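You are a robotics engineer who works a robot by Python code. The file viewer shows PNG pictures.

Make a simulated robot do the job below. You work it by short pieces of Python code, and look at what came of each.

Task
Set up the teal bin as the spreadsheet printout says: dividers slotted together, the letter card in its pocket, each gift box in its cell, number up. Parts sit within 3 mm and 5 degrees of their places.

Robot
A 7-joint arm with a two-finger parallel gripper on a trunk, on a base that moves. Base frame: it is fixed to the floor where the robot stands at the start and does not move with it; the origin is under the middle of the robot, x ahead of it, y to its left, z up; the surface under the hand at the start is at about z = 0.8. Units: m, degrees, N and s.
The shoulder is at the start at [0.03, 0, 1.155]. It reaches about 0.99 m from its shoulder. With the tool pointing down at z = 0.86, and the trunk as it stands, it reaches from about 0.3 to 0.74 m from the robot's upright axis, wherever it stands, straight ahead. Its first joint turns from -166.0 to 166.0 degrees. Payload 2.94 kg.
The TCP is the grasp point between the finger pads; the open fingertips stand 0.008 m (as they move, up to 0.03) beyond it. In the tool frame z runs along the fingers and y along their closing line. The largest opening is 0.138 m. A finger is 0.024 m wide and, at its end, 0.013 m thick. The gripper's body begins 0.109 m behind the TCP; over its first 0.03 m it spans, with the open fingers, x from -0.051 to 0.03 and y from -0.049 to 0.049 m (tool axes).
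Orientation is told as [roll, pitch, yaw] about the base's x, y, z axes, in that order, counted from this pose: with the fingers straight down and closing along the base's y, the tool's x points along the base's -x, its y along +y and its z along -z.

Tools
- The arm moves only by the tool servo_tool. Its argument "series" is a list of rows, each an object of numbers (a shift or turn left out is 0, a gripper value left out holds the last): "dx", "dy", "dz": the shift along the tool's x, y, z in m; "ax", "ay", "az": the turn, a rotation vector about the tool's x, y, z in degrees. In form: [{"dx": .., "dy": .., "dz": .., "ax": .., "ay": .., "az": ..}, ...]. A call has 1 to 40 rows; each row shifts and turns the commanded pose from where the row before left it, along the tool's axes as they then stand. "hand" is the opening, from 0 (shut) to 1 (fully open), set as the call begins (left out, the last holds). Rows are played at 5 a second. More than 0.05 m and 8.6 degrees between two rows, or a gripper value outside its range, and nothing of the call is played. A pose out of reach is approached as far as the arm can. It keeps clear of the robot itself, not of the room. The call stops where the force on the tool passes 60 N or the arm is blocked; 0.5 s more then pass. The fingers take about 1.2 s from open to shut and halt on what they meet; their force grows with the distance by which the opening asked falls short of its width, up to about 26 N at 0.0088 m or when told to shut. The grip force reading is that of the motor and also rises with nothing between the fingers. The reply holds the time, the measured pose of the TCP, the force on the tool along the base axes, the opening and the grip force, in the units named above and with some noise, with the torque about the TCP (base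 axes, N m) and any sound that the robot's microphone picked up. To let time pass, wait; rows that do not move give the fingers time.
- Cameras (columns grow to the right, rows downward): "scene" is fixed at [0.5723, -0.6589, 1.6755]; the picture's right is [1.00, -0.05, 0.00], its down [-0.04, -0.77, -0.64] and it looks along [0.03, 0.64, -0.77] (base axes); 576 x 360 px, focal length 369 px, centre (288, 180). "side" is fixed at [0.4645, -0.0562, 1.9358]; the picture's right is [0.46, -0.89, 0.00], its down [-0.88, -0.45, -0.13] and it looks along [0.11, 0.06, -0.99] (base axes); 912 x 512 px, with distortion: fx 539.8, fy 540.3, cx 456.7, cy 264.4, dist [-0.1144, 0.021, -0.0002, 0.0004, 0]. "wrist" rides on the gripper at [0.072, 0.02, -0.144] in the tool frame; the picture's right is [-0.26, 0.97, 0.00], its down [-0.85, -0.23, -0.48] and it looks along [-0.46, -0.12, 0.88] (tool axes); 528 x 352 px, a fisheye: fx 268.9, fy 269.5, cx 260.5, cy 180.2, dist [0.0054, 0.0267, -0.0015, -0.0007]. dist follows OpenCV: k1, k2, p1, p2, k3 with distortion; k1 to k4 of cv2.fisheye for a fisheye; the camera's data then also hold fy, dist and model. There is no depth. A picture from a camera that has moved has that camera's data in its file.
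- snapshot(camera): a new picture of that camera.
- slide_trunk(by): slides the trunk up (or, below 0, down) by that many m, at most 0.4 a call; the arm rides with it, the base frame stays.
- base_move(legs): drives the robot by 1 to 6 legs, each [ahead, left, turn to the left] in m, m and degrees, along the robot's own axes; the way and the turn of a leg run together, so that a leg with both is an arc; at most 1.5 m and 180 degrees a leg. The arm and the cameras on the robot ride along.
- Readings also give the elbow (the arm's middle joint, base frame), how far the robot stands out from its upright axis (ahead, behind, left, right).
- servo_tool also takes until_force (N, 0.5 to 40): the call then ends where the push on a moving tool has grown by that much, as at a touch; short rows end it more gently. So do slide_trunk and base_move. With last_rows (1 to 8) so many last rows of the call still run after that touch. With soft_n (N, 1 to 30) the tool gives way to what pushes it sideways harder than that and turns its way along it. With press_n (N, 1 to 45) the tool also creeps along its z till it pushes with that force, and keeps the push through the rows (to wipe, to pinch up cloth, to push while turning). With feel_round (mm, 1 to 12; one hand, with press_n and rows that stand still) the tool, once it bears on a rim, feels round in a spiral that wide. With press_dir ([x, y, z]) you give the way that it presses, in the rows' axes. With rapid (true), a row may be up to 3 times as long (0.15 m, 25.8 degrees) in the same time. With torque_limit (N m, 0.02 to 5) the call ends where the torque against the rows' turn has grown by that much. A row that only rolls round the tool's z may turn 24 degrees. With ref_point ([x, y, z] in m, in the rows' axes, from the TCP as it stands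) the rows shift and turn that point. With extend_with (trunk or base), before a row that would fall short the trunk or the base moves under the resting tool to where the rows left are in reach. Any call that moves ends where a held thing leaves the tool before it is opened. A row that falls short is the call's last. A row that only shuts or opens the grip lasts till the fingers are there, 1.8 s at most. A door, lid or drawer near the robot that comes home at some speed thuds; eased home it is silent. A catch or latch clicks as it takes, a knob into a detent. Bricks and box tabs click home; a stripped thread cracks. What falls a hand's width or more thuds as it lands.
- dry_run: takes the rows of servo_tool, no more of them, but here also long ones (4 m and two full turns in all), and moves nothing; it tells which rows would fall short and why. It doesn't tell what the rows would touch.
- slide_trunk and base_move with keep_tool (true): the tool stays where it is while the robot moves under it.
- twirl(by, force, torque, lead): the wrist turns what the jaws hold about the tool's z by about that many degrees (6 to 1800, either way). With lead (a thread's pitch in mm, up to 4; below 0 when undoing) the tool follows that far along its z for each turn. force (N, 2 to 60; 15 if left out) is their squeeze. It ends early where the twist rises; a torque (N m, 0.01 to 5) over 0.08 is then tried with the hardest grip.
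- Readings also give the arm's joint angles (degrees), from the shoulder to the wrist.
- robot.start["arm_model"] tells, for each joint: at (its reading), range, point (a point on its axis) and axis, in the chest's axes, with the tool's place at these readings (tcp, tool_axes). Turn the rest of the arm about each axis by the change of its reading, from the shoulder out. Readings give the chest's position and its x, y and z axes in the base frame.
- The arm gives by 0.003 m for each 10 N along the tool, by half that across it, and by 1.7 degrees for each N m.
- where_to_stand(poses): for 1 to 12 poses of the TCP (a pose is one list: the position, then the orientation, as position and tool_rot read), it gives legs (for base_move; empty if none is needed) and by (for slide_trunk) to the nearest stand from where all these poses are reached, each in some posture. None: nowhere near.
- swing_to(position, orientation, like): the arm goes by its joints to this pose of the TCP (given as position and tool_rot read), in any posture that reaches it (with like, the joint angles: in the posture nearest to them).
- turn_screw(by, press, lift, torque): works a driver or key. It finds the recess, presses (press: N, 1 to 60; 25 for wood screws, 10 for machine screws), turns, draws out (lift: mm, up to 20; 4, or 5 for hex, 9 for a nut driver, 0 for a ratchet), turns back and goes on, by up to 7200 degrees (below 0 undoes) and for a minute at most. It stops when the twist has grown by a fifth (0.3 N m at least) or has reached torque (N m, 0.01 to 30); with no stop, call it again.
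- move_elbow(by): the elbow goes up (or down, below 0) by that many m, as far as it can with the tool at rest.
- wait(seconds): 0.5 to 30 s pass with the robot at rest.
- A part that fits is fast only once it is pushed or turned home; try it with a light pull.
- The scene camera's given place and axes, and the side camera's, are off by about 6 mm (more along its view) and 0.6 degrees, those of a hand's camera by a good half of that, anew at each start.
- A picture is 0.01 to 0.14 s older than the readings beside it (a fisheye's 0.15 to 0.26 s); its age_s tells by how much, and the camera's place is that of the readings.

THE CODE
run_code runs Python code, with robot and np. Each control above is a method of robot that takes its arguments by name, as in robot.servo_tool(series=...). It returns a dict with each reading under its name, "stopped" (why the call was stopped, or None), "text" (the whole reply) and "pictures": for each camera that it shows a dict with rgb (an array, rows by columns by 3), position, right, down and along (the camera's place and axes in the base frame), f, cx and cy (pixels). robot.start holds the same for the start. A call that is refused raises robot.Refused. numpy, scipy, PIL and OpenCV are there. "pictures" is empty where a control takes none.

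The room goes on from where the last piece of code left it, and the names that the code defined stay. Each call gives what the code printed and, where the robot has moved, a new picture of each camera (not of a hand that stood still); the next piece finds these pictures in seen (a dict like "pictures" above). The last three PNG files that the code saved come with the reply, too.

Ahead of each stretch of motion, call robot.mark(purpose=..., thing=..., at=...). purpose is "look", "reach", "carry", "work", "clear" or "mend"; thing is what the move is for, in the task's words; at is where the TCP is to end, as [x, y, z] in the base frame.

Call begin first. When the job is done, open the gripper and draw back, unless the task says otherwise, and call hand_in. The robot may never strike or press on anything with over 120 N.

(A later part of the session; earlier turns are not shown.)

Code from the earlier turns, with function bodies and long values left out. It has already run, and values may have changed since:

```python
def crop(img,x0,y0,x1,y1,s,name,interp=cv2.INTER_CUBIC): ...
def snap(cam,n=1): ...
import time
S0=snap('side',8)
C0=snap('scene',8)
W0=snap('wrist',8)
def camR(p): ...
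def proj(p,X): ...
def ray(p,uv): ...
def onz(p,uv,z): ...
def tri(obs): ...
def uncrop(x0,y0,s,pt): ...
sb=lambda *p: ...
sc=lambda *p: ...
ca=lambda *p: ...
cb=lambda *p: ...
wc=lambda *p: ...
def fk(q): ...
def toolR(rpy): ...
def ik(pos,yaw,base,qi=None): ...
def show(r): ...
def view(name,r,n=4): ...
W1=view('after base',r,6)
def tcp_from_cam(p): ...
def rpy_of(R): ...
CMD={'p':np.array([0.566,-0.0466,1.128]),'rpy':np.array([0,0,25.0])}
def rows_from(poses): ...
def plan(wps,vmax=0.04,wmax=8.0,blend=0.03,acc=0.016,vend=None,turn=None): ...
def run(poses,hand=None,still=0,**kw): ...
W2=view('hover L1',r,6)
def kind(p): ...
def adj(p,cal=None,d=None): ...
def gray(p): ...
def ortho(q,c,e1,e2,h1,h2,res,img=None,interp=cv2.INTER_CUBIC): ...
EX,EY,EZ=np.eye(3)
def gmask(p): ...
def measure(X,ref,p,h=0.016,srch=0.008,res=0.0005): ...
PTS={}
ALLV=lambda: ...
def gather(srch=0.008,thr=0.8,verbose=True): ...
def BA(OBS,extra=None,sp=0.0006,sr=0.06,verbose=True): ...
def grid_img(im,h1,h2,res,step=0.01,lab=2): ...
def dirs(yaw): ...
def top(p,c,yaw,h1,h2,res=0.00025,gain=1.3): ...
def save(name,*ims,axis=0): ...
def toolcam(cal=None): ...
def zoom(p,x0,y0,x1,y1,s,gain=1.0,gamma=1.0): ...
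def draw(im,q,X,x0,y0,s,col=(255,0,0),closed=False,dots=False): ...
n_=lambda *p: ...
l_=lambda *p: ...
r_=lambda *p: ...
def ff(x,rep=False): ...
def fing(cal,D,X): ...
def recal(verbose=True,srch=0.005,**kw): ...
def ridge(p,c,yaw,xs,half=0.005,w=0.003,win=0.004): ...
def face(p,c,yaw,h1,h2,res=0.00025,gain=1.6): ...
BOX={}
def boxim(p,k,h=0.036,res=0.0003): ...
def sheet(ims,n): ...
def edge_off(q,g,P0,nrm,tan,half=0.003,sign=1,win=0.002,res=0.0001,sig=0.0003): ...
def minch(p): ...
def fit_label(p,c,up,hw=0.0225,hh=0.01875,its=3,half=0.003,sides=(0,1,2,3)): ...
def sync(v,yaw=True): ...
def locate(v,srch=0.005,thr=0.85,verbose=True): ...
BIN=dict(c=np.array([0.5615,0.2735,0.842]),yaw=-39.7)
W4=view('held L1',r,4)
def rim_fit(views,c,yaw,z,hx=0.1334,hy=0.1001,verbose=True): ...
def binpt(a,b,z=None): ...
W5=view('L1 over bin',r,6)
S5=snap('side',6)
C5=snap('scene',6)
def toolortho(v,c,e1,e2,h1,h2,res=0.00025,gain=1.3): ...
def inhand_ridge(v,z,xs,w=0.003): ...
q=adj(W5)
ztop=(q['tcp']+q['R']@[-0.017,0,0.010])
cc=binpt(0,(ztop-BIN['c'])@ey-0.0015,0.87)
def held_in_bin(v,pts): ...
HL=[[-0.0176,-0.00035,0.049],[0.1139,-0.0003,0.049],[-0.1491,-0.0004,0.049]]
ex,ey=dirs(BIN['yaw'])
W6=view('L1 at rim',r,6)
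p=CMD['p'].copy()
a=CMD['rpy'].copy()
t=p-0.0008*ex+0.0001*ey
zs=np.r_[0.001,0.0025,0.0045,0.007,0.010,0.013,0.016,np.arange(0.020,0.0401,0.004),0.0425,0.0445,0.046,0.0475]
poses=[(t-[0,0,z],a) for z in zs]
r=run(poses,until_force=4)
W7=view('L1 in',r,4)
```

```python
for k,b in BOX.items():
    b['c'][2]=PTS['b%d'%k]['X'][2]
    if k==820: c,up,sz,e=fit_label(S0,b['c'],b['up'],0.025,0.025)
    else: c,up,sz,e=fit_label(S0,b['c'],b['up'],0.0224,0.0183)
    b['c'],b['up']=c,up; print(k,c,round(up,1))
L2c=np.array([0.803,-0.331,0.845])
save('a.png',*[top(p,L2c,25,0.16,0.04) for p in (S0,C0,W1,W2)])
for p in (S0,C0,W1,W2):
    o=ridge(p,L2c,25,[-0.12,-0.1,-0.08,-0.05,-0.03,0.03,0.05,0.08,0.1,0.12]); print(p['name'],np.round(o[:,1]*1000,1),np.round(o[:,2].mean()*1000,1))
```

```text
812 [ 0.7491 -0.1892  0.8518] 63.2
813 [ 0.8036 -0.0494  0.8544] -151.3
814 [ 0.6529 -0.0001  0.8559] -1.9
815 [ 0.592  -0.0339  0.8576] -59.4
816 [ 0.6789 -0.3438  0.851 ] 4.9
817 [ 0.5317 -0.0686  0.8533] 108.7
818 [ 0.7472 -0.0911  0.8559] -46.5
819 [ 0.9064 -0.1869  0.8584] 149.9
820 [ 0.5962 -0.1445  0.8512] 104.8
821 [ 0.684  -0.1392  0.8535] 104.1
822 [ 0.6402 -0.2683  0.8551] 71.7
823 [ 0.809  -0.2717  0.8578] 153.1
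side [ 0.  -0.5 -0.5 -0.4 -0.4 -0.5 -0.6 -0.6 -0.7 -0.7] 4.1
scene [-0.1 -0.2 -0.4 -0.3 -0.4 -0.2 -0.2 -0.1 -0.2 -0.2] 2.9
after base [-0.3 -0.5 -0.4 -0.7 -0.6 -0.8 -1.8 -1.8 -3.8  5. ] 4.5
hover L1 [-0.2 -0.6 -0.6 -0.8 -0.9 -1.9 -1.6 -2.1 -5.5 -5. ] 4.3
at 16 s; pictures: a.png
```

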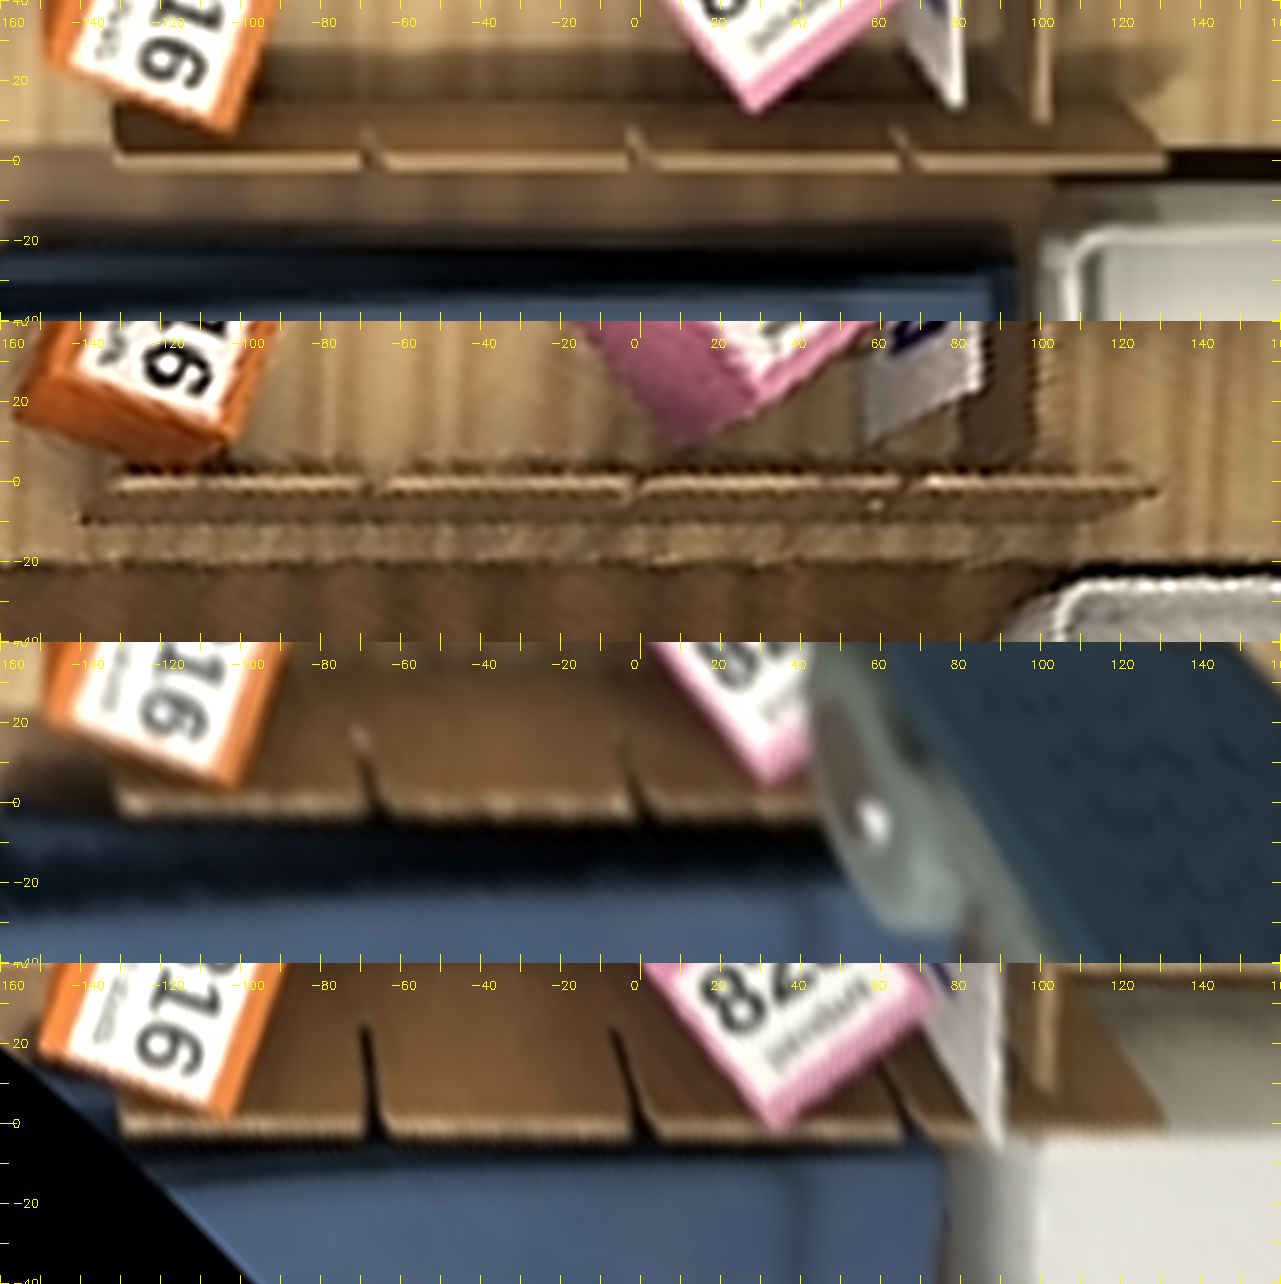

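```python
sync(W7)
robot.mark(purpose='clear',thing='long divider',at=CMD['p'].tolist())
r=run([],hand=0.105,still=1)
e1,e2=dirs(24.9); L2c=np.array([0.803,-0.331,0.845])-0.0005*e2
g=L2c-0.0175*e1; p0=CMD['p']; y0=CMD['rpy'][2]
robot.mark(purpose='reach',thing='long divider',at=[float(g[0]),float(g[1]),0.855])
poses=plan([[p0[0],p0[1],0.94,y0],[g[0],g[1],0.94,24.9],[g[0],g[1],0.895,24.9]],vmax=0.048,blend=0.04,acc=0.014)
r=run(poses,still=1)
W8=view('hover L2',r,4); locate(W8)
S8=snap('side',4); S8['name']='s8'
save('a.png',zoom(W8,0,0,528,352,2.5,1.2,0.9))
save('b.png',top(S8,BIN['c'],BIN['yaw'],0.15,0.125,0.00028,1.8))
o=ridge(W8,L2c,24.9,[-0.1,-0.08,-0.05,-0.03,0.03,0.05,0.08,0.1,0.12]); print(np.round(o[:,1]*1000,1))
save('c.png',top(W8,L2c,24.9,0.16,0.04))
```

```text
sync: true [0.5697 0.3073 0.8508] [  0.19  -0.21 -39.47] minus cmd [ 0.5 -0.8  2.9]
{'stopped': None, 'clock': 16.7, 'position': [0.5694, 0.3077, 0.8502], 'tool_rot': [0.0, -0.2, -39.5], 'ft_force': [0.0, -0.4, 0.5], 'torque': [0.01, -0.02, 0.0], 'gripper_width': 0.0139, 'grip_force': 0.1, 'joint angles': [-36.5, 58.7, -5.9, 70.1, 6.2, 51.4, 94.1]}
['mean force: [-0.22, 0.38, -0.14]', "joints allow a turn about the tool's z of: [100.0, -300.0]", 'robot x, y, heading: [0.2143, -0.2334, 25.2]', 'chest position: [0.2153, -0.2323, 1.1548]']
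1 rows; cmd [0.5697 0.3073 0.8508] [  0.       0.     -39.4687] camtcp None None
{'stopped': None, 'clock': 21.0, 'position': [0.7847, -0.3398, 0.8933], 'tool_rot': [0.0, 0.1, 24.6], 'ft_force': [0.0, -1.0, 0.2], 'torque': [-0.05, -0.03, 0.01], 'gripper_width': 0.0139, 'grip_force': 0.0, 'joint angles': [39.8, 45.3, 3.2, 88.6, -3.2, 46.2, -34.9]}
["joints allow a turn about the tool's z of: [250.0, -170.0]", 'robot x, y, heading: [0.2143, -0.2334, 25.2]', 'chest position: [0.2153, -0.2324, 1.1548]']
20 rows; cmd [ 0.7873 -0.3388  0.895 ] [ 0.   0.  24.9] camtcp None None
hover L2 ['b812', 'b813', 'b818', 'b821', 'b823'] rms 0.06 d [-0.49  0.5   0.17] [-0.015  0.004  0.056] tcp [ 0.784  -0.342   0.8939] [ 0.07 -0.02 24.66]
[ 0.6  0.2  0.   0.1 -4.3 -4.1  0.1  0.  -4.3]
at 21 s; pictures: scene, wrist, side, a.png, b.png, c.png
```

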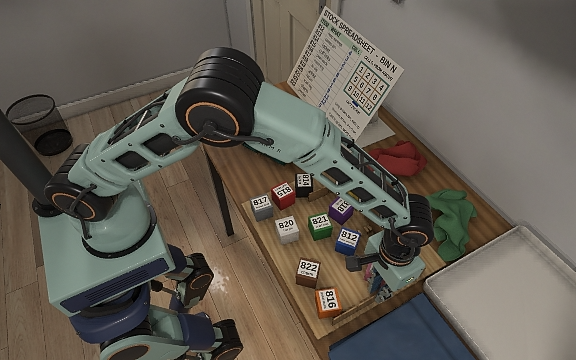

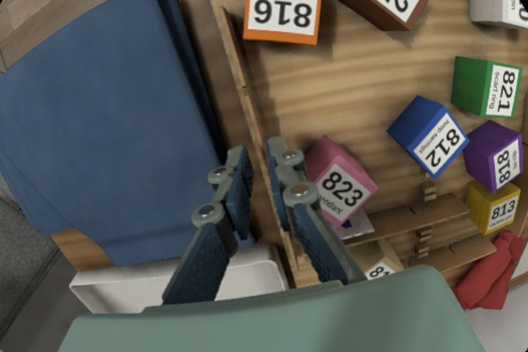

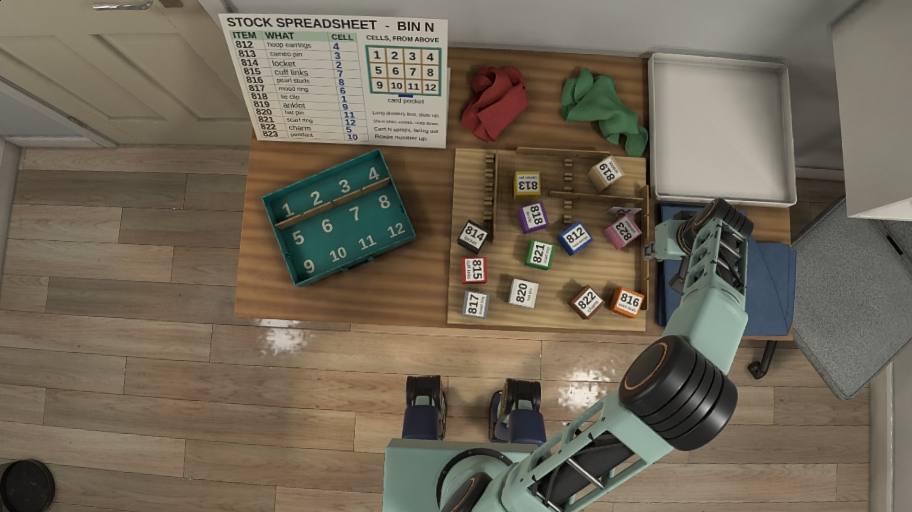

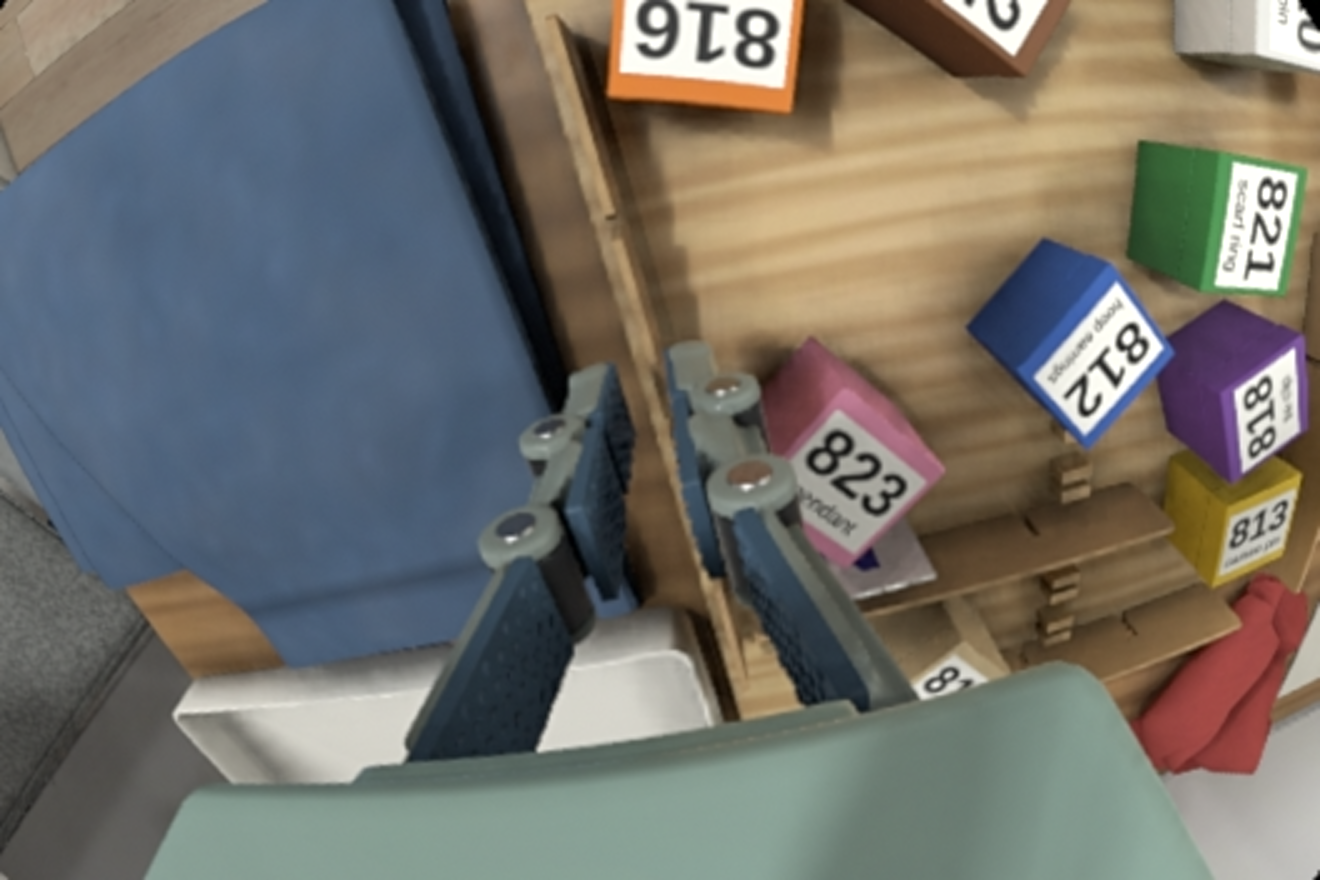

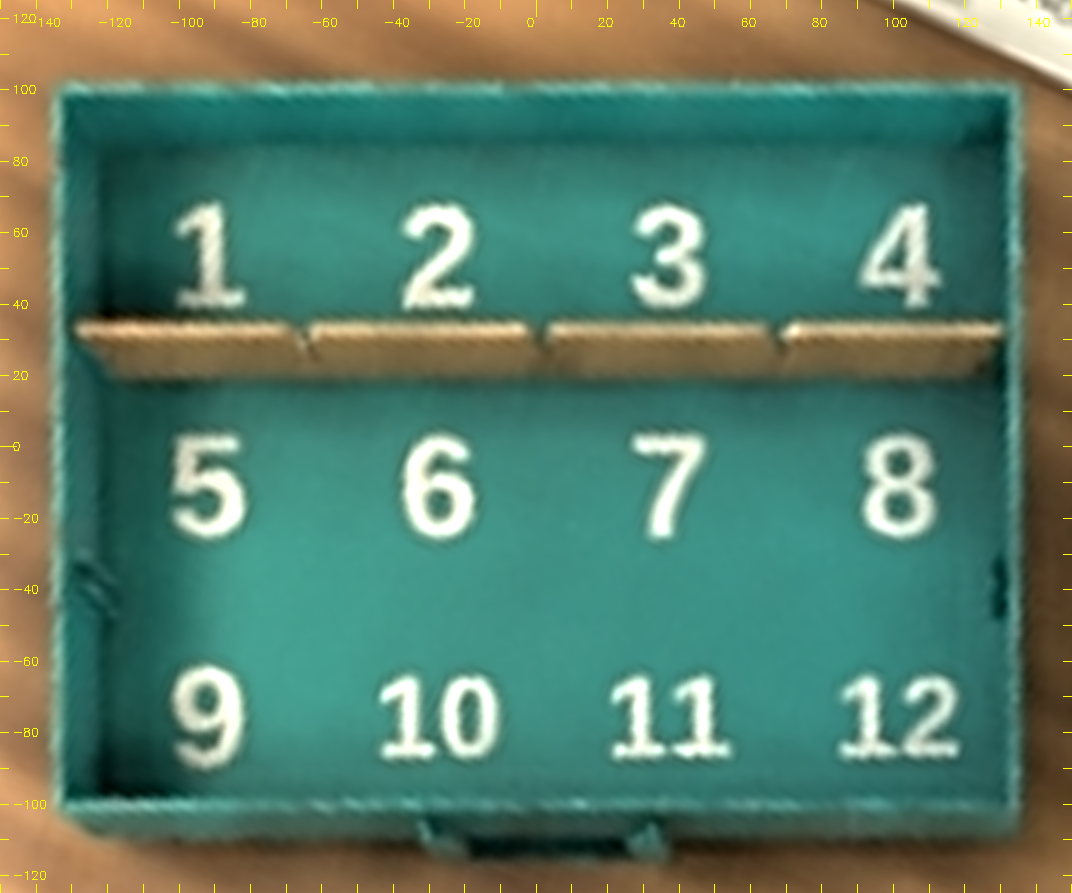

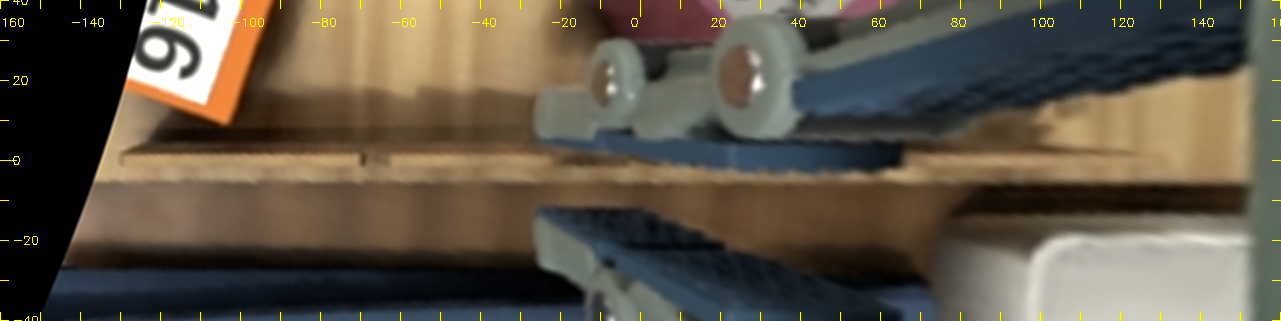

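```python
sync(W8)
g=L2c-0.0175*e1+0.0002*e2
robot.mark(purpose='reach',thing='long divider',at=[float(g[0]),float(g[1]),0.855])
r=run(plan([[g[0],g[1],0.882,24.9],[g[0],g[1],0.855,24.9]],vmax=0.02,acc=0.008,blend=0.008,vend=0.004),still=1)
W9=view('at L2',r,3); locate(W9); q=adj(W9); d=q['R'].T@(L2c-q['tcp']); print('L2 in tool',d)
save('a.png',zoom(W9,130,0,400,300,4,1.2,0.9))
if abs(d[1])<0.0015:
    r=run([],hand=0.0,still=1)
    W10=view('held L2',r,4); locate(W10)
    print(inhand_ridge(W10,0.010,[0.095,0.08,0.065,0.04,0.025,-0.065,-0.075,-0.1,-0.115]))
    save('b.png',toolortho(W4,[0,0,0.010],-EX,-EY,0.16,0.015),toolortho(W10,[0,0,0.010],-EX,-EY,0.16,0.015))
```

```text
sync: true [ 0.784  -0.342   0.8939] [ 0.07 -0.02 24.66] minus cmd [-3.4 -3.2 -1.1]
{'stopped': None, 'clock': 22.2, 'position': [0.7893, -0.337, 0.8548], 'tool_rot': [-0.1, -0.1, 25.2], 'ft_force': [0.1, 0.2, 0.8], 'torque': [-0.01, 0.02, -0.02], 'gripper_width': 0.0139, 'grip_force': 0.1, 'joint angles': [39.1, 49.6, 3.0, 87.8, -3.5, 42.7, -34.6]}
["joints allow a turn about the tool's z of: [250.0, -170.0]", 'robot x, y, heading: [0.2143, -0.2334, 25.2]', 'chest position: [0.2154, -0.2323, 1.1548]']
6 rows; cmd [ 0.7873 -0.3386  0.855 ] [ 0.   0.  24.9] camtcp None None
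at L2 ['b812', 'b823'] rms 0.11 d [ 0.33 -1.39  1.53] [0.015 0.    0.027] tcp [ 0.7887 -0.3386  0.8577] [-0.07 -0.06 25.1 ]
L2 in tool [-0.0161  0.0004  0.0127]
{'stopped': None, 'clock': 23.0, 'position': [0.7892, -0.337, 0.8548], 'tool_rot': [-0.1, -0.1, 25.2], 'ft_force': [-0.5, -0.2, -0.8], 'torque': [0.03, -0.01, -0.01], 'gripper_width': 0.0029, 'grip_force': 22.8, 'joint angles': [39.1, 49.6, 3.0, 87.9, -3.5, 42.6, -34.6]}
['mean force: [0.04, -0.07, -0.01]', "joints allow a turn about the tool's z of: [250.0, -170.0]", 'robot x, y, heading: [0.2143, -0.2334, 25.2]', 'chest position: [0.2153, -0.2323, 1.1548]']
1 rows; cmd [ 0.7873 -0.3386  0.855 ] [ 0.   0.  24.9] camtcp None None
held L2 ['b812', 'b823'] rms 0.05 d [-0.02 -0.69  0.03] [-0.011 -0.007  0.021] tcp [ 0.7882 -0.3379  0.8562] [-0.11 -0.06 25.1 ]
[[  95.     -3.21    1.6    -0.81]
 [  80.     -3.45    1.64   -0.91]
 [  65.     -3.51    1.53   -0.99]
 [  40.     -1.45    1.44   -0.  ]
 [  25.     -1.06    1.39    0.16]
 [ -65.      0.36    0.68    0.52]
 [ -75.     -0.88    1.15    0.14]
 [-100.     -1.74    1.17   -0.29]
 [-115.     -3.53    1.04   -1.25]]
at 23 s; pictures: scene, wrist, side, a.png, b.png
```

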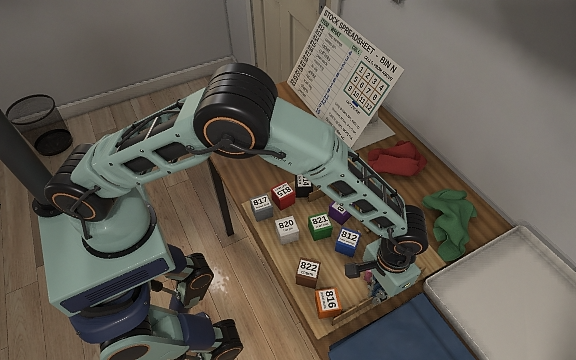

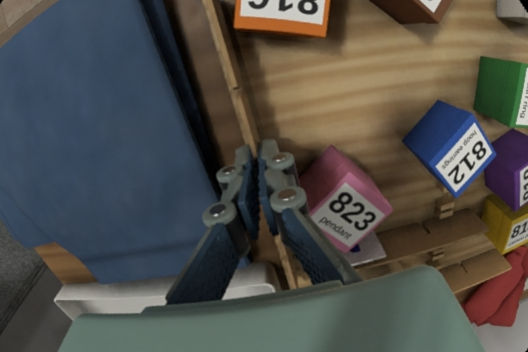

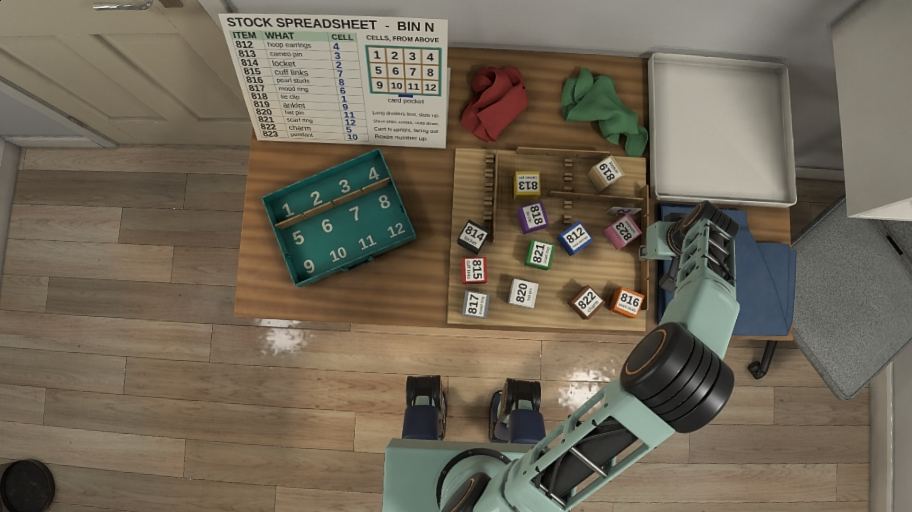

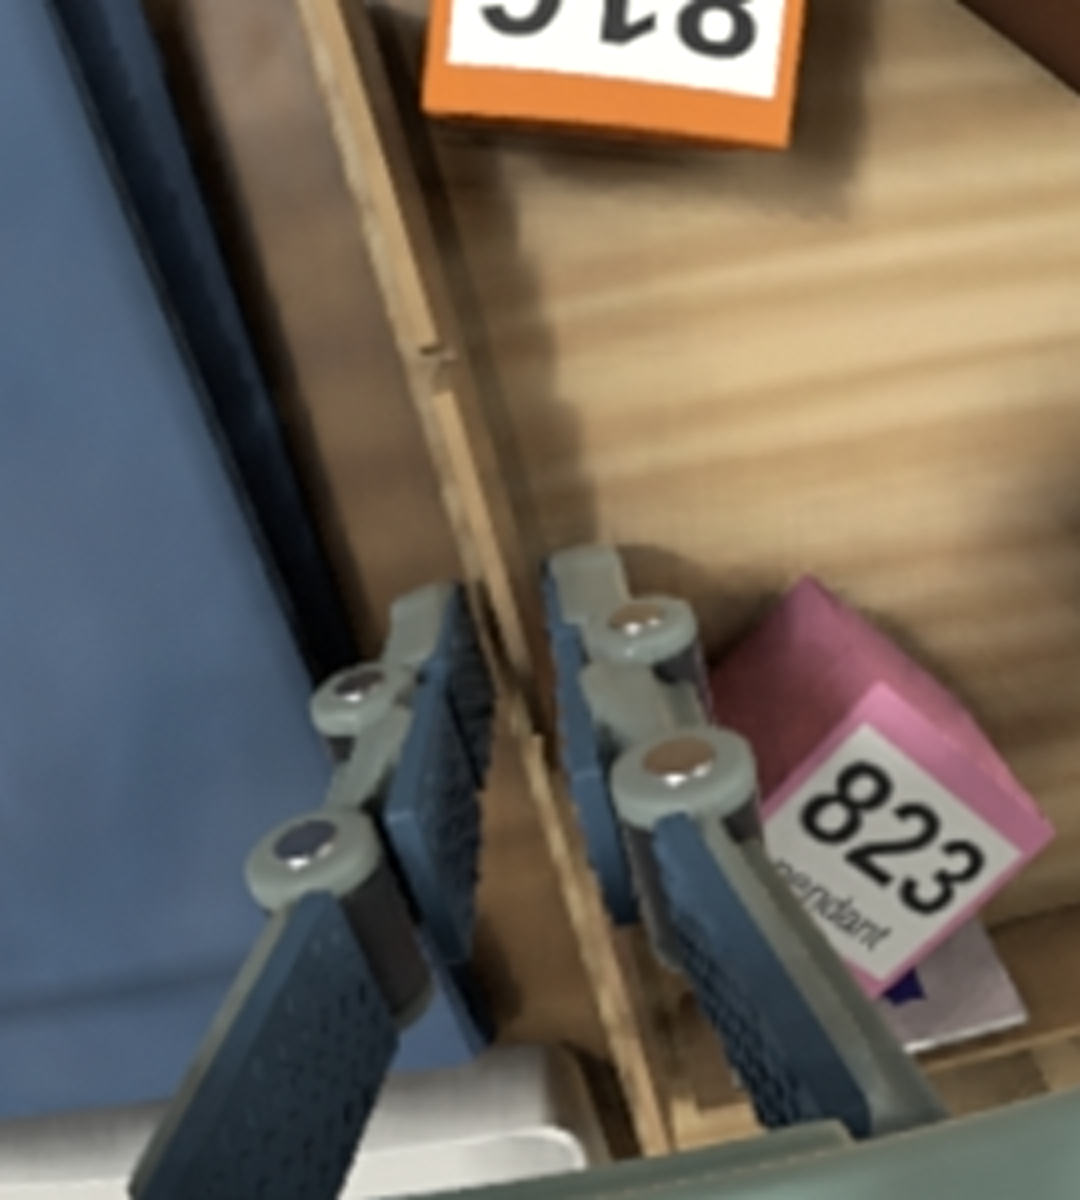

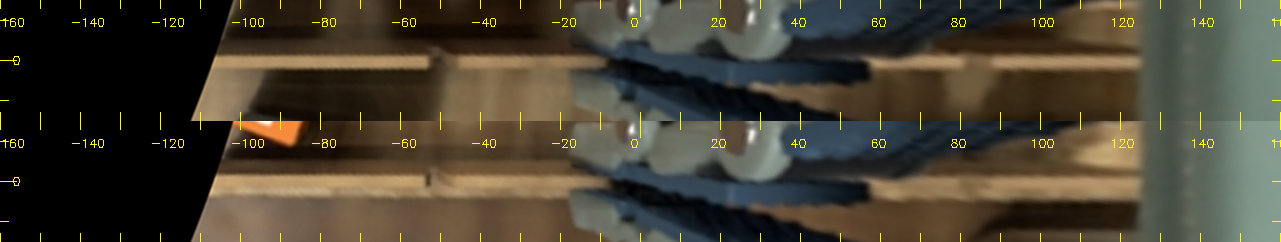

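```python
sync(W10,False); p0=CMD['p']; y0=CMD['rpy'][2]
tgt=binpt(-0.0165,-0.0335-0.001,0.900)
robot.mark(purpose='carry',thing='long divider',at=[float(tgt[0]),float(tgt[1]),0.851])
poses=plan([[p0[0],p0[1],0.975,y0],[tgt[0],tgt[1],0.945,BIN['yaw']-0.15],[tgt[0],tgt[1],tgt[2],BIN['yaw']-0.15]],vmax=0.046,blend=0.035,acc=0.011)
r=run(poses,still=2)
W11=view('L2 over bin',r,6); locate(W11)
print(inhand_ridge(W11,0.011,[0.095,0.08,0.065,0.04,0.025,-0.065,-0.075,-0.1,-0.115]))
save('a.png',toolortho(W5,[0,0,0.010],-EX,-EY,0.13,0.012,0.0002),toolortho(W11,[0,0,0.011],-EX,-EY,0.13,0.012,0.0002))
HL=[[-0.0172,-0.00035,0.050],[0.1143,-0.0003,0.050],[-0.1487,-0.0004,0.050]]
hb=held_in_bin(W11,HL); print(hb)
S5=snap('side',4); C5=snap('scene',4)
cc=binpt(0,hb[0,1]/1000-0.0015,0.87)
save('b.png',face(S5,cc,BIN['yaw'],0.16,0.04),face(C5,cc,BIN['yaw'],0.16,0.04))
```

```text
sync: true [ 0.7882 -0.3379  0.8562] [-0.11 -0.06 25.1 ] minus cmd [1.  0.8 1.2]
{'stopped': None, 'clock': 27.7, 'position': [0.5249, 0.2582, 0.9024], 'tool_rot': [-0.1, 0.1, -39.6], 'ft_force': [0.2, 0.1, 0.5], 'torque': [0.02, 0.04, 0.01], 'gripper_width': 0.0029, 'grip_force': 22.9, 'joint angles': [-37.0, 44.5, -4.0, 88.5, 4.0, 47.2, 96.0]}
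['mean force: [-0.01, 0.73, -0.07]', "joints allow a turn about the tool's z of: [110.0, -310.0]", 'robot x, y, heading: [0.2143, -0.2334, 25.2]', 'chest position: [0.2153, -0.2324, 1.1549]']
23 rows; cmd [0.5269 0.2547 0.9   ] [  0.      0.    -39.629] camtcp None None
L2 over bin ['d2', 'd3', 'd4', 'd5', 'd6', 'd9', 'd10'] rms 0.18 d [-0.16  0.49  0.9 ] [ 0.006  0.041 -0.063] tcp [0.526  0.2582 0.9032] [ -0.05   0.07 -39.63]
[[  95.     -1.77    1.28   -0.25]
 [  80.     -1.82    1.31   -0.25]
 [  65.     -1.83    1.27   -0.28]
 [  40.     -1.86    1.21   -0.33]
 [  25.     -2.03    1.11   -0.46]
 [ -65.     -2.08    1.2    -0.44]
 [ -75.     -2.08    0.7    -0.69]
 [-100.     -2.09    1.01   -0.54]
 [-115.     -1.86    0.93   -0.46]]
[[  -2.24  -32.81  853.14]
 [-133.74  -32.42  853.31]
 [ 129.26  -33.21  852.96]]
at 28 s; pictures: scene, wrist, side, a.png, b.png
```

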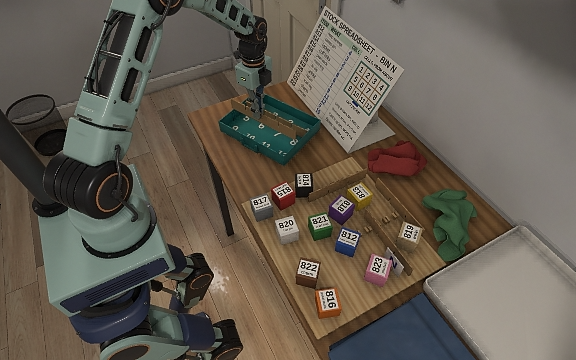

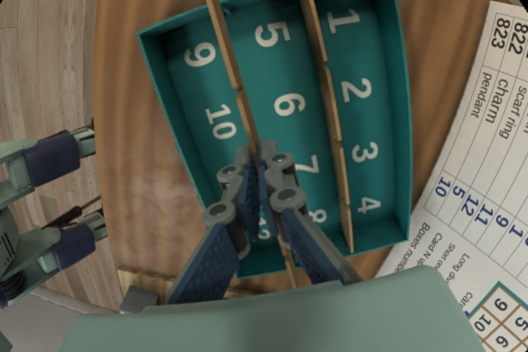

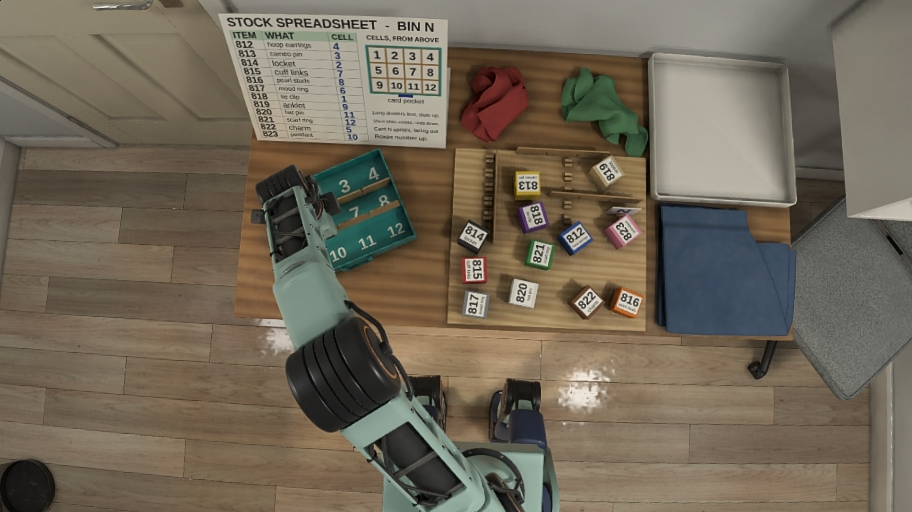

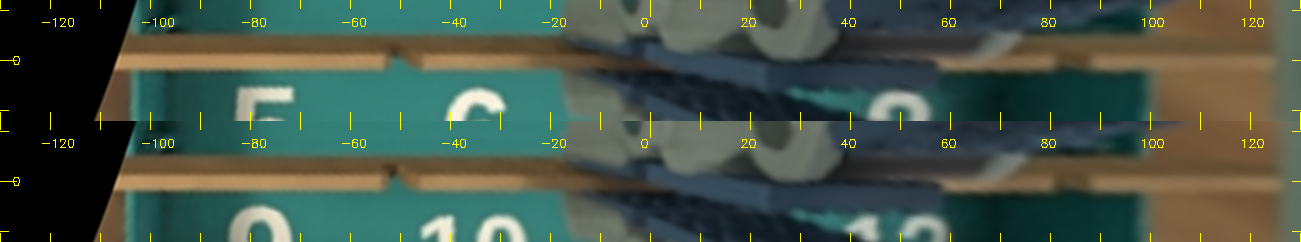

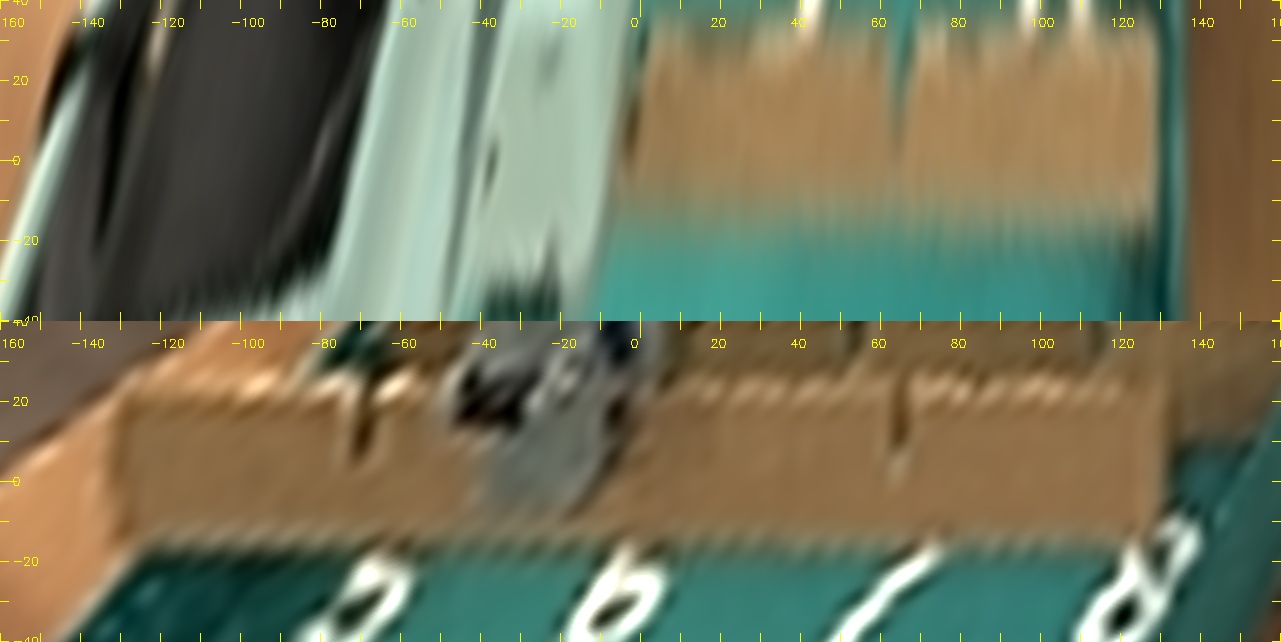

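```python
rim_fit([S8,W11],BIN['c'],BIN['yaw'],BIN['c'][2])
HL=[[-0.0176,-0.00035,0.049],[0.1139,-0.0003,0.049],[-0.1491,-0.0004,0.049]]
hb=held_in_bin(W11,HL); print(hb)
sync(W11,False)
t=CMD['p']+0.0015*ex-0.0005*ey+np.array([0,0,-0.008])
r=run(plan([[*t,CMD['rpy'][2]+0.15]],acc=0.004),still=2)
W12=view('L2 at rim',r,4); locate(W12); hb=held_in_bin(W12,HL); print(hb)
if abs(hb[0,0]-0.3)<0.9 and abs(hb[:,1]+33.5).max()<0.8:
    sync(W12,False)
    p=CMD['p'].copy(); a=CMD['rpy'].copy()
    t=p+(0.0002-hb[0,0]/1000)*ex*0.7+(-0.0335-hb[0,1]/1000)*ey*0.7
    dz=hb[0,2]/1000-0.8012
    zs=np.r_[0.001,0.0025,0.0045,0.007,0.010,0.014,np.linspace(0.018,dz-0.005,6),dz-0.0025,dz-0.0005,dz+0.001,dz+0.0025]
    robot.mark(purpose='work',thing='long divider',at=[float(t[0]),float(t[1]),0.850])
    r=run([(t-[0,0,z],a) for z in zs],until_force=4)
    W13=view('L2 in',r,4); locate(W13); print(held_in_bin(W13,HL))
    save('a.png',zoom(W13,0,0,528,352,2.5,1.2,0.9))
```

```text
rim [0.5615 0.2709 0.8419] -39.53 half 133.91 100.18 n 78 mad 0.17
[[  -1.84  -32.81  854.14]
 [-133.34  -32.42  854.31]
 [ 129.66  -33.21  853.96]]
sync: true [0.526  0.2582 0.9032] [ -0.05   0.07 -39.63] minus cmd [-0.9  3.5  3.2]
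{'stopped': None, 'clock': 28.8, 'position': [0.5277, 0.2538, 0.8915], 'tool_rot': [0.0, 0.1, -39.5], 'ft_force': [-1.5, 0.2, -1.1], 'torque': [-0.01, -0.01, -0.02], 'gripper_width': 0.0029, 'grip_force': 22.4, 'joint angles': [-36.7, 45.3, -4.0, 89.1, 4.1, 45.8, 95.7]}
['mean force: [0.04, -0.11, -0.1]', "joints allow a turn about the tool's z of: [110.0, -310.0]", 'robot x, y, heading: [0.2143, -0.2334, 25.2]', 'chest position: [0.2153, -0.2323, 1.1549]']
5 rows; cmd [0.5268 0.2569 0.8952] [  0.      0.    -39.479] camtcp None None
L2 at rim ['d2', 'd4', 'd5', 'd6', 'd7', 'd9', 'd10'] rms 0.21 d [0.17 1.   0.41] [ 0.02   0.036 -0.116] tcp [0.5268 0.2552 0.8924] [ -0.16   0.02 -39.58]
[[   0.79  -34.72  843.38]
 [-130.71  -34.43  843.44]
 [ 132.29  -35.01  843.33]]
at 29 s; pictures: scene, wrist, side
```

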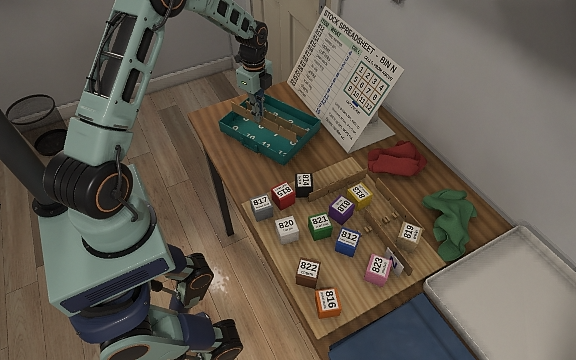

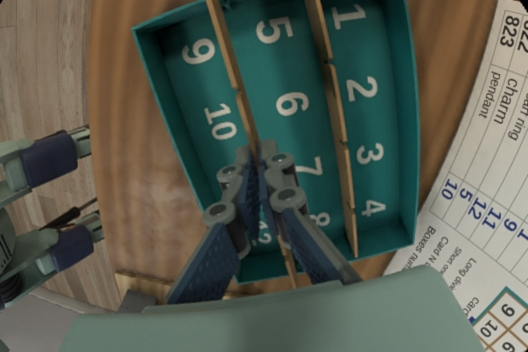

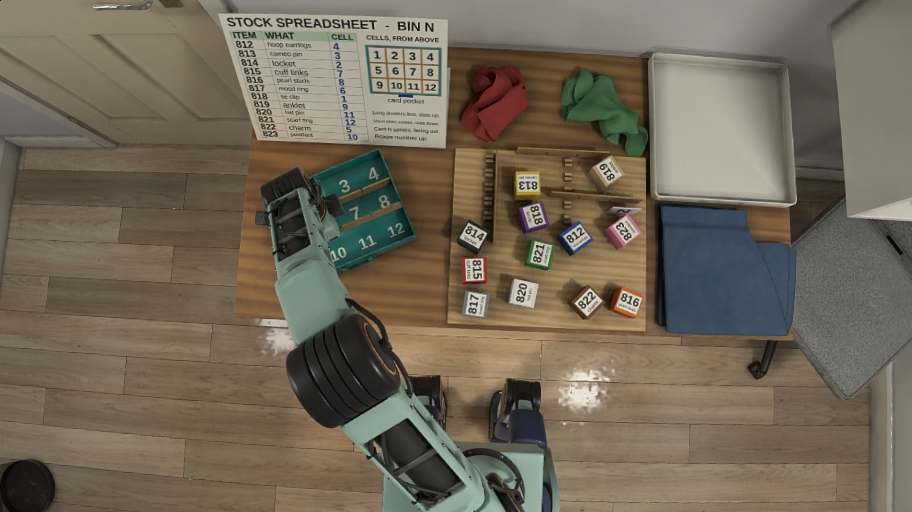

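```python
c_,y_=rim_fit([W12],BIN['c'],BIN['yaw'],BIN['c'][2]); print((c_-BIN['c'])@ex,(c_-BIN['c'])@ey)
sync(W12,False)
p=CMD['p'].copy(); a=CMD['rpy'].copy(); a[2]+=0.08
t=p-0.0005*ex+0.0011*ey
dz=hb[0,2]/1000-0.8012
zs=np.r_[0.0,0.001,0.0025,0.0045,0.007,0.010,0.014,np.linspace(0.018,dz-0.005,6),dz-0.0025,dz-0.0005,dz+0.001,dz+0.0025]
robot.mark(purpose='work',thing='long divider',at=[float(t[0]),float(t[1]),0.850])
r=run([(t-[0,0,z],a) for z in zs],until_force=4)
W13=view('L2 in',r,4); locate(W13); print(held_in_bin(W13,HL))
save('a.png',zoom(W13,0,0,528,352,2.5,1.2,0.9))
```

```text
rim [0.5615 0.2707 0.8422] -39.54 half 133.54 99.98 n 29 mad 0.15
0.0001030504808435212 -0.00012264442196980018
sync: true [0.5268 0.2552 0.8924] [ -0.16   0.02 -39.58] minus cmd [ 0.  -1.7 -2.8]
{'stopped': "stopped in row 17: the force on the tool changed by as much as was asked; the commanded pose now lies on the row's line, as far along as the tool got", 'clock': 32.8, 'position': [0.5284, 0.2556, 0.8514], 'tool_rot': [0.0, 0.1, -39.5], 'ft_force': [0.6, -0.1, 0.3], 'torque': [0.02, 0.04, -0.02], 'gripper_width': 0.0029, 'grip_force': 23.5, 'joint angles': [-35.9, 49.8, -2.7, 88.7, 3.4, 41.7, 96.2]}
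["joints allow a turn about the tool's z of: [110.0, -310.0]", 'robot x, y, heading: [0.2143, -0.2334, 25.2]', 'chest position: [0.2158, -0.2319, 1.1554]', "stopped in row 17: the force on the tool changed by as much as was asked; the commanded pose now lies on the row's line, as far along as the tool got"]
17 rows; cmd [0.5271 0.2563 0.8477] [  0.      0.    -39.399] camtcp None None
L2 in ['d2', 'd4', 'd6', 'd7', 'd9', 'd10', 'd12'] rms 0.13 d [-0.27  0.3   1.01] [-0.021  0.032 -0.025] tcp [0.5274 0.2558 0.8514] [ -0.06   0.05 -39.54]
[[   0.84  -33.77  802.35]
 [-130.66  -33.58  802.47]
 [ 132.34  -33.96  802.22]]
at 33 s; pictures: scene, wrist, side, a.png
```

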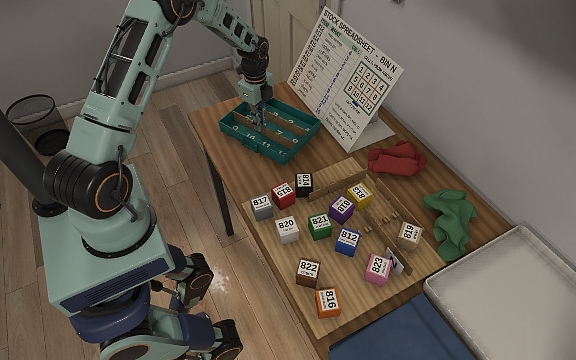

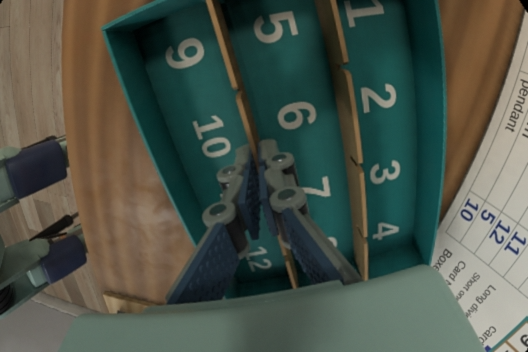

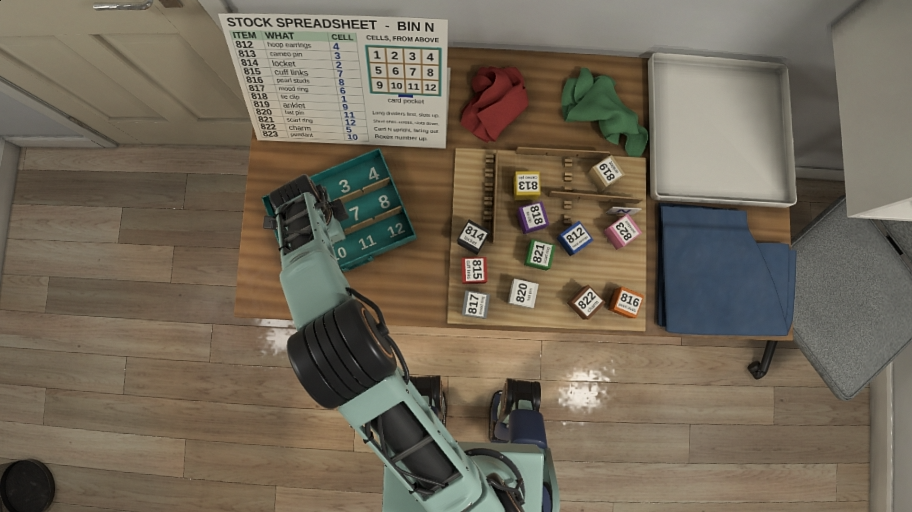

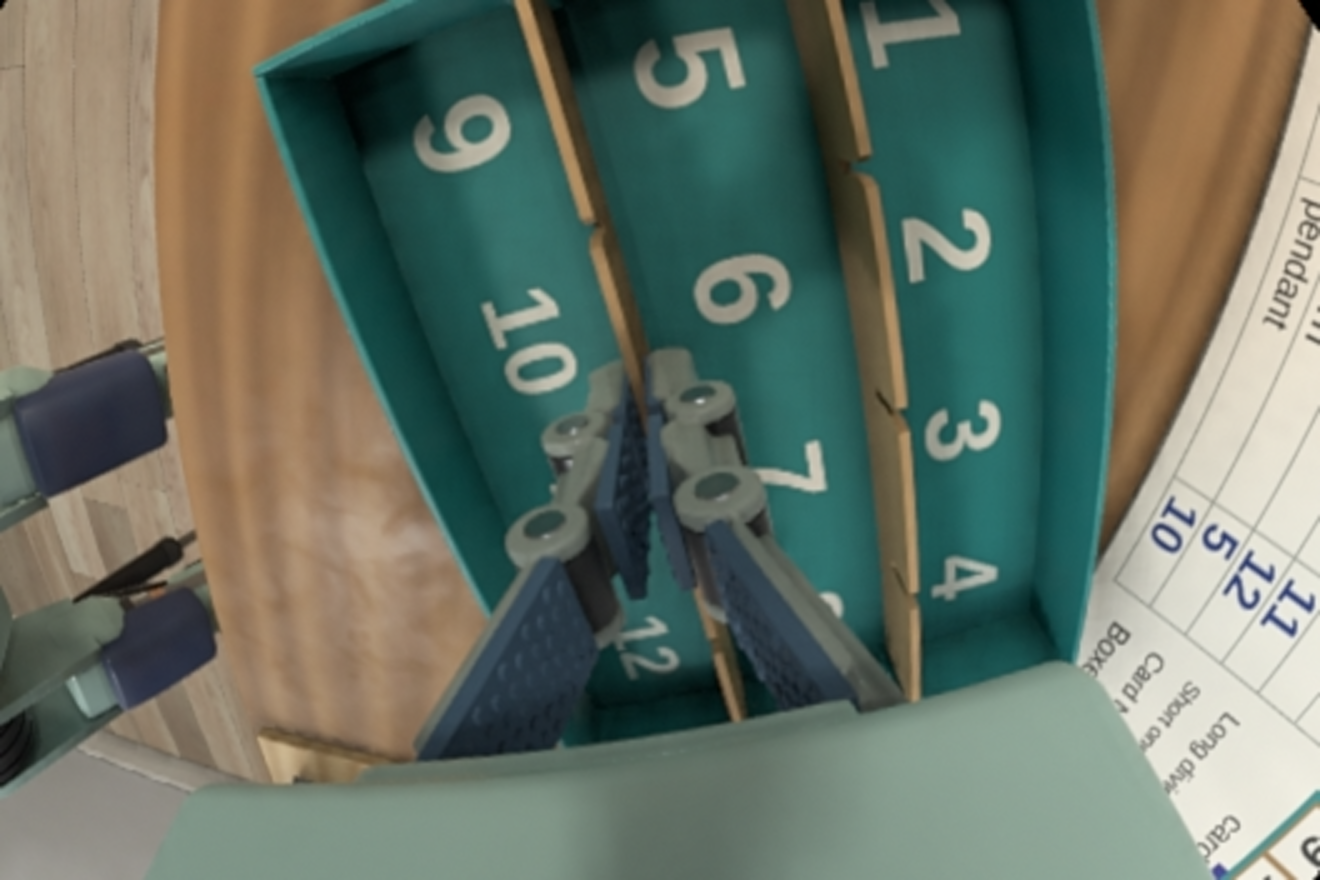

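```python
# close-view templates for the floor numbers
for n in ['d1','d2','d5','d6','d9','d10','d11']: PTS[n]['ref']=W5
for n in ['d3','d4','d7','d8']: PTS[n]['ref']=W2
for i in range(1,13): PTS['d%d'%i]['h']=0.015
t0=time.time(); OBS=gather(0.004,0.9,False); 
OBS+= [o for o in gather(0.004,0.8,False) if o[1] is C0 and not any(a[0]==o[0] and a[1] is C0 for a in OBS)]
BA(OBS,extra=fing,sp=0.0009,sr=0.07); print(time.time()-t0)
c,yaw=rim_fit([S0,C0,W0,W1,W2,W5,W6],BIN['c'],BIN['yaw'],BIN['c'][2]); BIN['c'],BIN['yaw']=c,yaw; ex,ey=dirs(yaw)
S1c=np.array([0.750,-0.002,0.845]); S2c=np.array([0.906,-0.085,0.845]); S3c=np.array([0.852,-0.19,0.845])
save('a.png',*[top(p,S1c,25,0.13,0.04) for p in (S8,W1,W2)])
save('b.png',*[top(p,S2c,-65,0.13,0.04) for p in (S8,C0,W1)])
save('c.png',*[top(p,S3c,-65,0.13,0.04) for p in (S8,C0,W8)])
```

```text
side 24 rms 0.04 max 0.11 d8
start 16 rms 0.04 max 0.08 b822
after base 19 rms 0.05 max 0.26 d7
hover L1 12 rms 0.04 max 0.08 d7
at L1 8 rms 0.03 max 0.05 b820
held L1 8 rms 0.04 max 0.10 d8
hover L2 5 rms 0.02 max 0.04 b813
at L2 1 rms 0.01 max 0.01 b812
held L2 2 rms 0.02 max 0.03 b812
scene 20 rms 0.04 max 0.11 b814
L1 over bin 7 rms 0.03 max 0.06 d9
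L1 at rim 7 rms 0.04 max 0.07 d5
L1 in 7 rms 0.04 max 0.08 d6
L2 over bin 4 rms 0.03 max 0.04 d6
L2 at rim 4 rms 0.02 max 0.04 d6
L2 in 3 rms 0.04 max 0.07 d9
side [ 3.9386 -0.1299  0.5691] [-0.284   0.2527  0.3128] sd [3.0026 2.4883 1.5907] [0.1223 0.1566 0.0523]
scene [  2.8769   7.4727 -13.3342] [-0.5302  0.3009 -0.2699] sd [1.8544 1.2085 2.2427] [0.0915 0.1297 0.0561]
mount [ 0.6308  0.7764 -2.048 ] [ 0.0842 -0.1119 -0.2406] sd [0.2591 0.1878 1.1955] [0.0517 0.0738 0.0477]
start [1.04 0.05 0.02] [-0.011 -0.059 -0.003]
after base [-0.5   0.09 -0.5 ] [-0.022 -0.001  0.056]
hover L1 [-0.1  -0.82 -0.63] [0.009 0.058 0.041]
at L1 [-1.67 -0.17  0.55] [0.033 0.015 0.054]
held L1 [-0.03 -1.05 -0.71] [-0.082 -0.074 -0.068]
L1 over bin [ 1.28  0.67 -0.69] [ 0.001 -0.03  -0.048]
L1 at rim [ 0.7  -0.67  1.04] [ 0.006 -0.002  0.028]
L1 in [-0.38  0.72  0.44] [0.002 0.026 0.033]
hover L2 [-0.66  0.51  0.03] [-0.005  0.011  0.016]
at L2 [0.36 0.04 0.12] [ 0.002  0.    -0.006]
held L2 [-0.13 -0.66 -0.16] [-0.007 -0.003  0.012]
L2 over bin [-0.08  0.27  0.51] [0.003 0.004 0.012]
L2 at rim [0.3  0.85 0.03] [ 0.009 -0.005 -0.007]
L2 in [-0.28 -0.02  0.23] [-0.001  0.    -0.017]
floor 0.8005471994396837
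5.614217758178711
rim [0.5614 0.2706 0.8414] -39.48 half 133.85 100.36 n 231 mad 0.18
at 33 s; pictures: a.png, b.png, c.png
```

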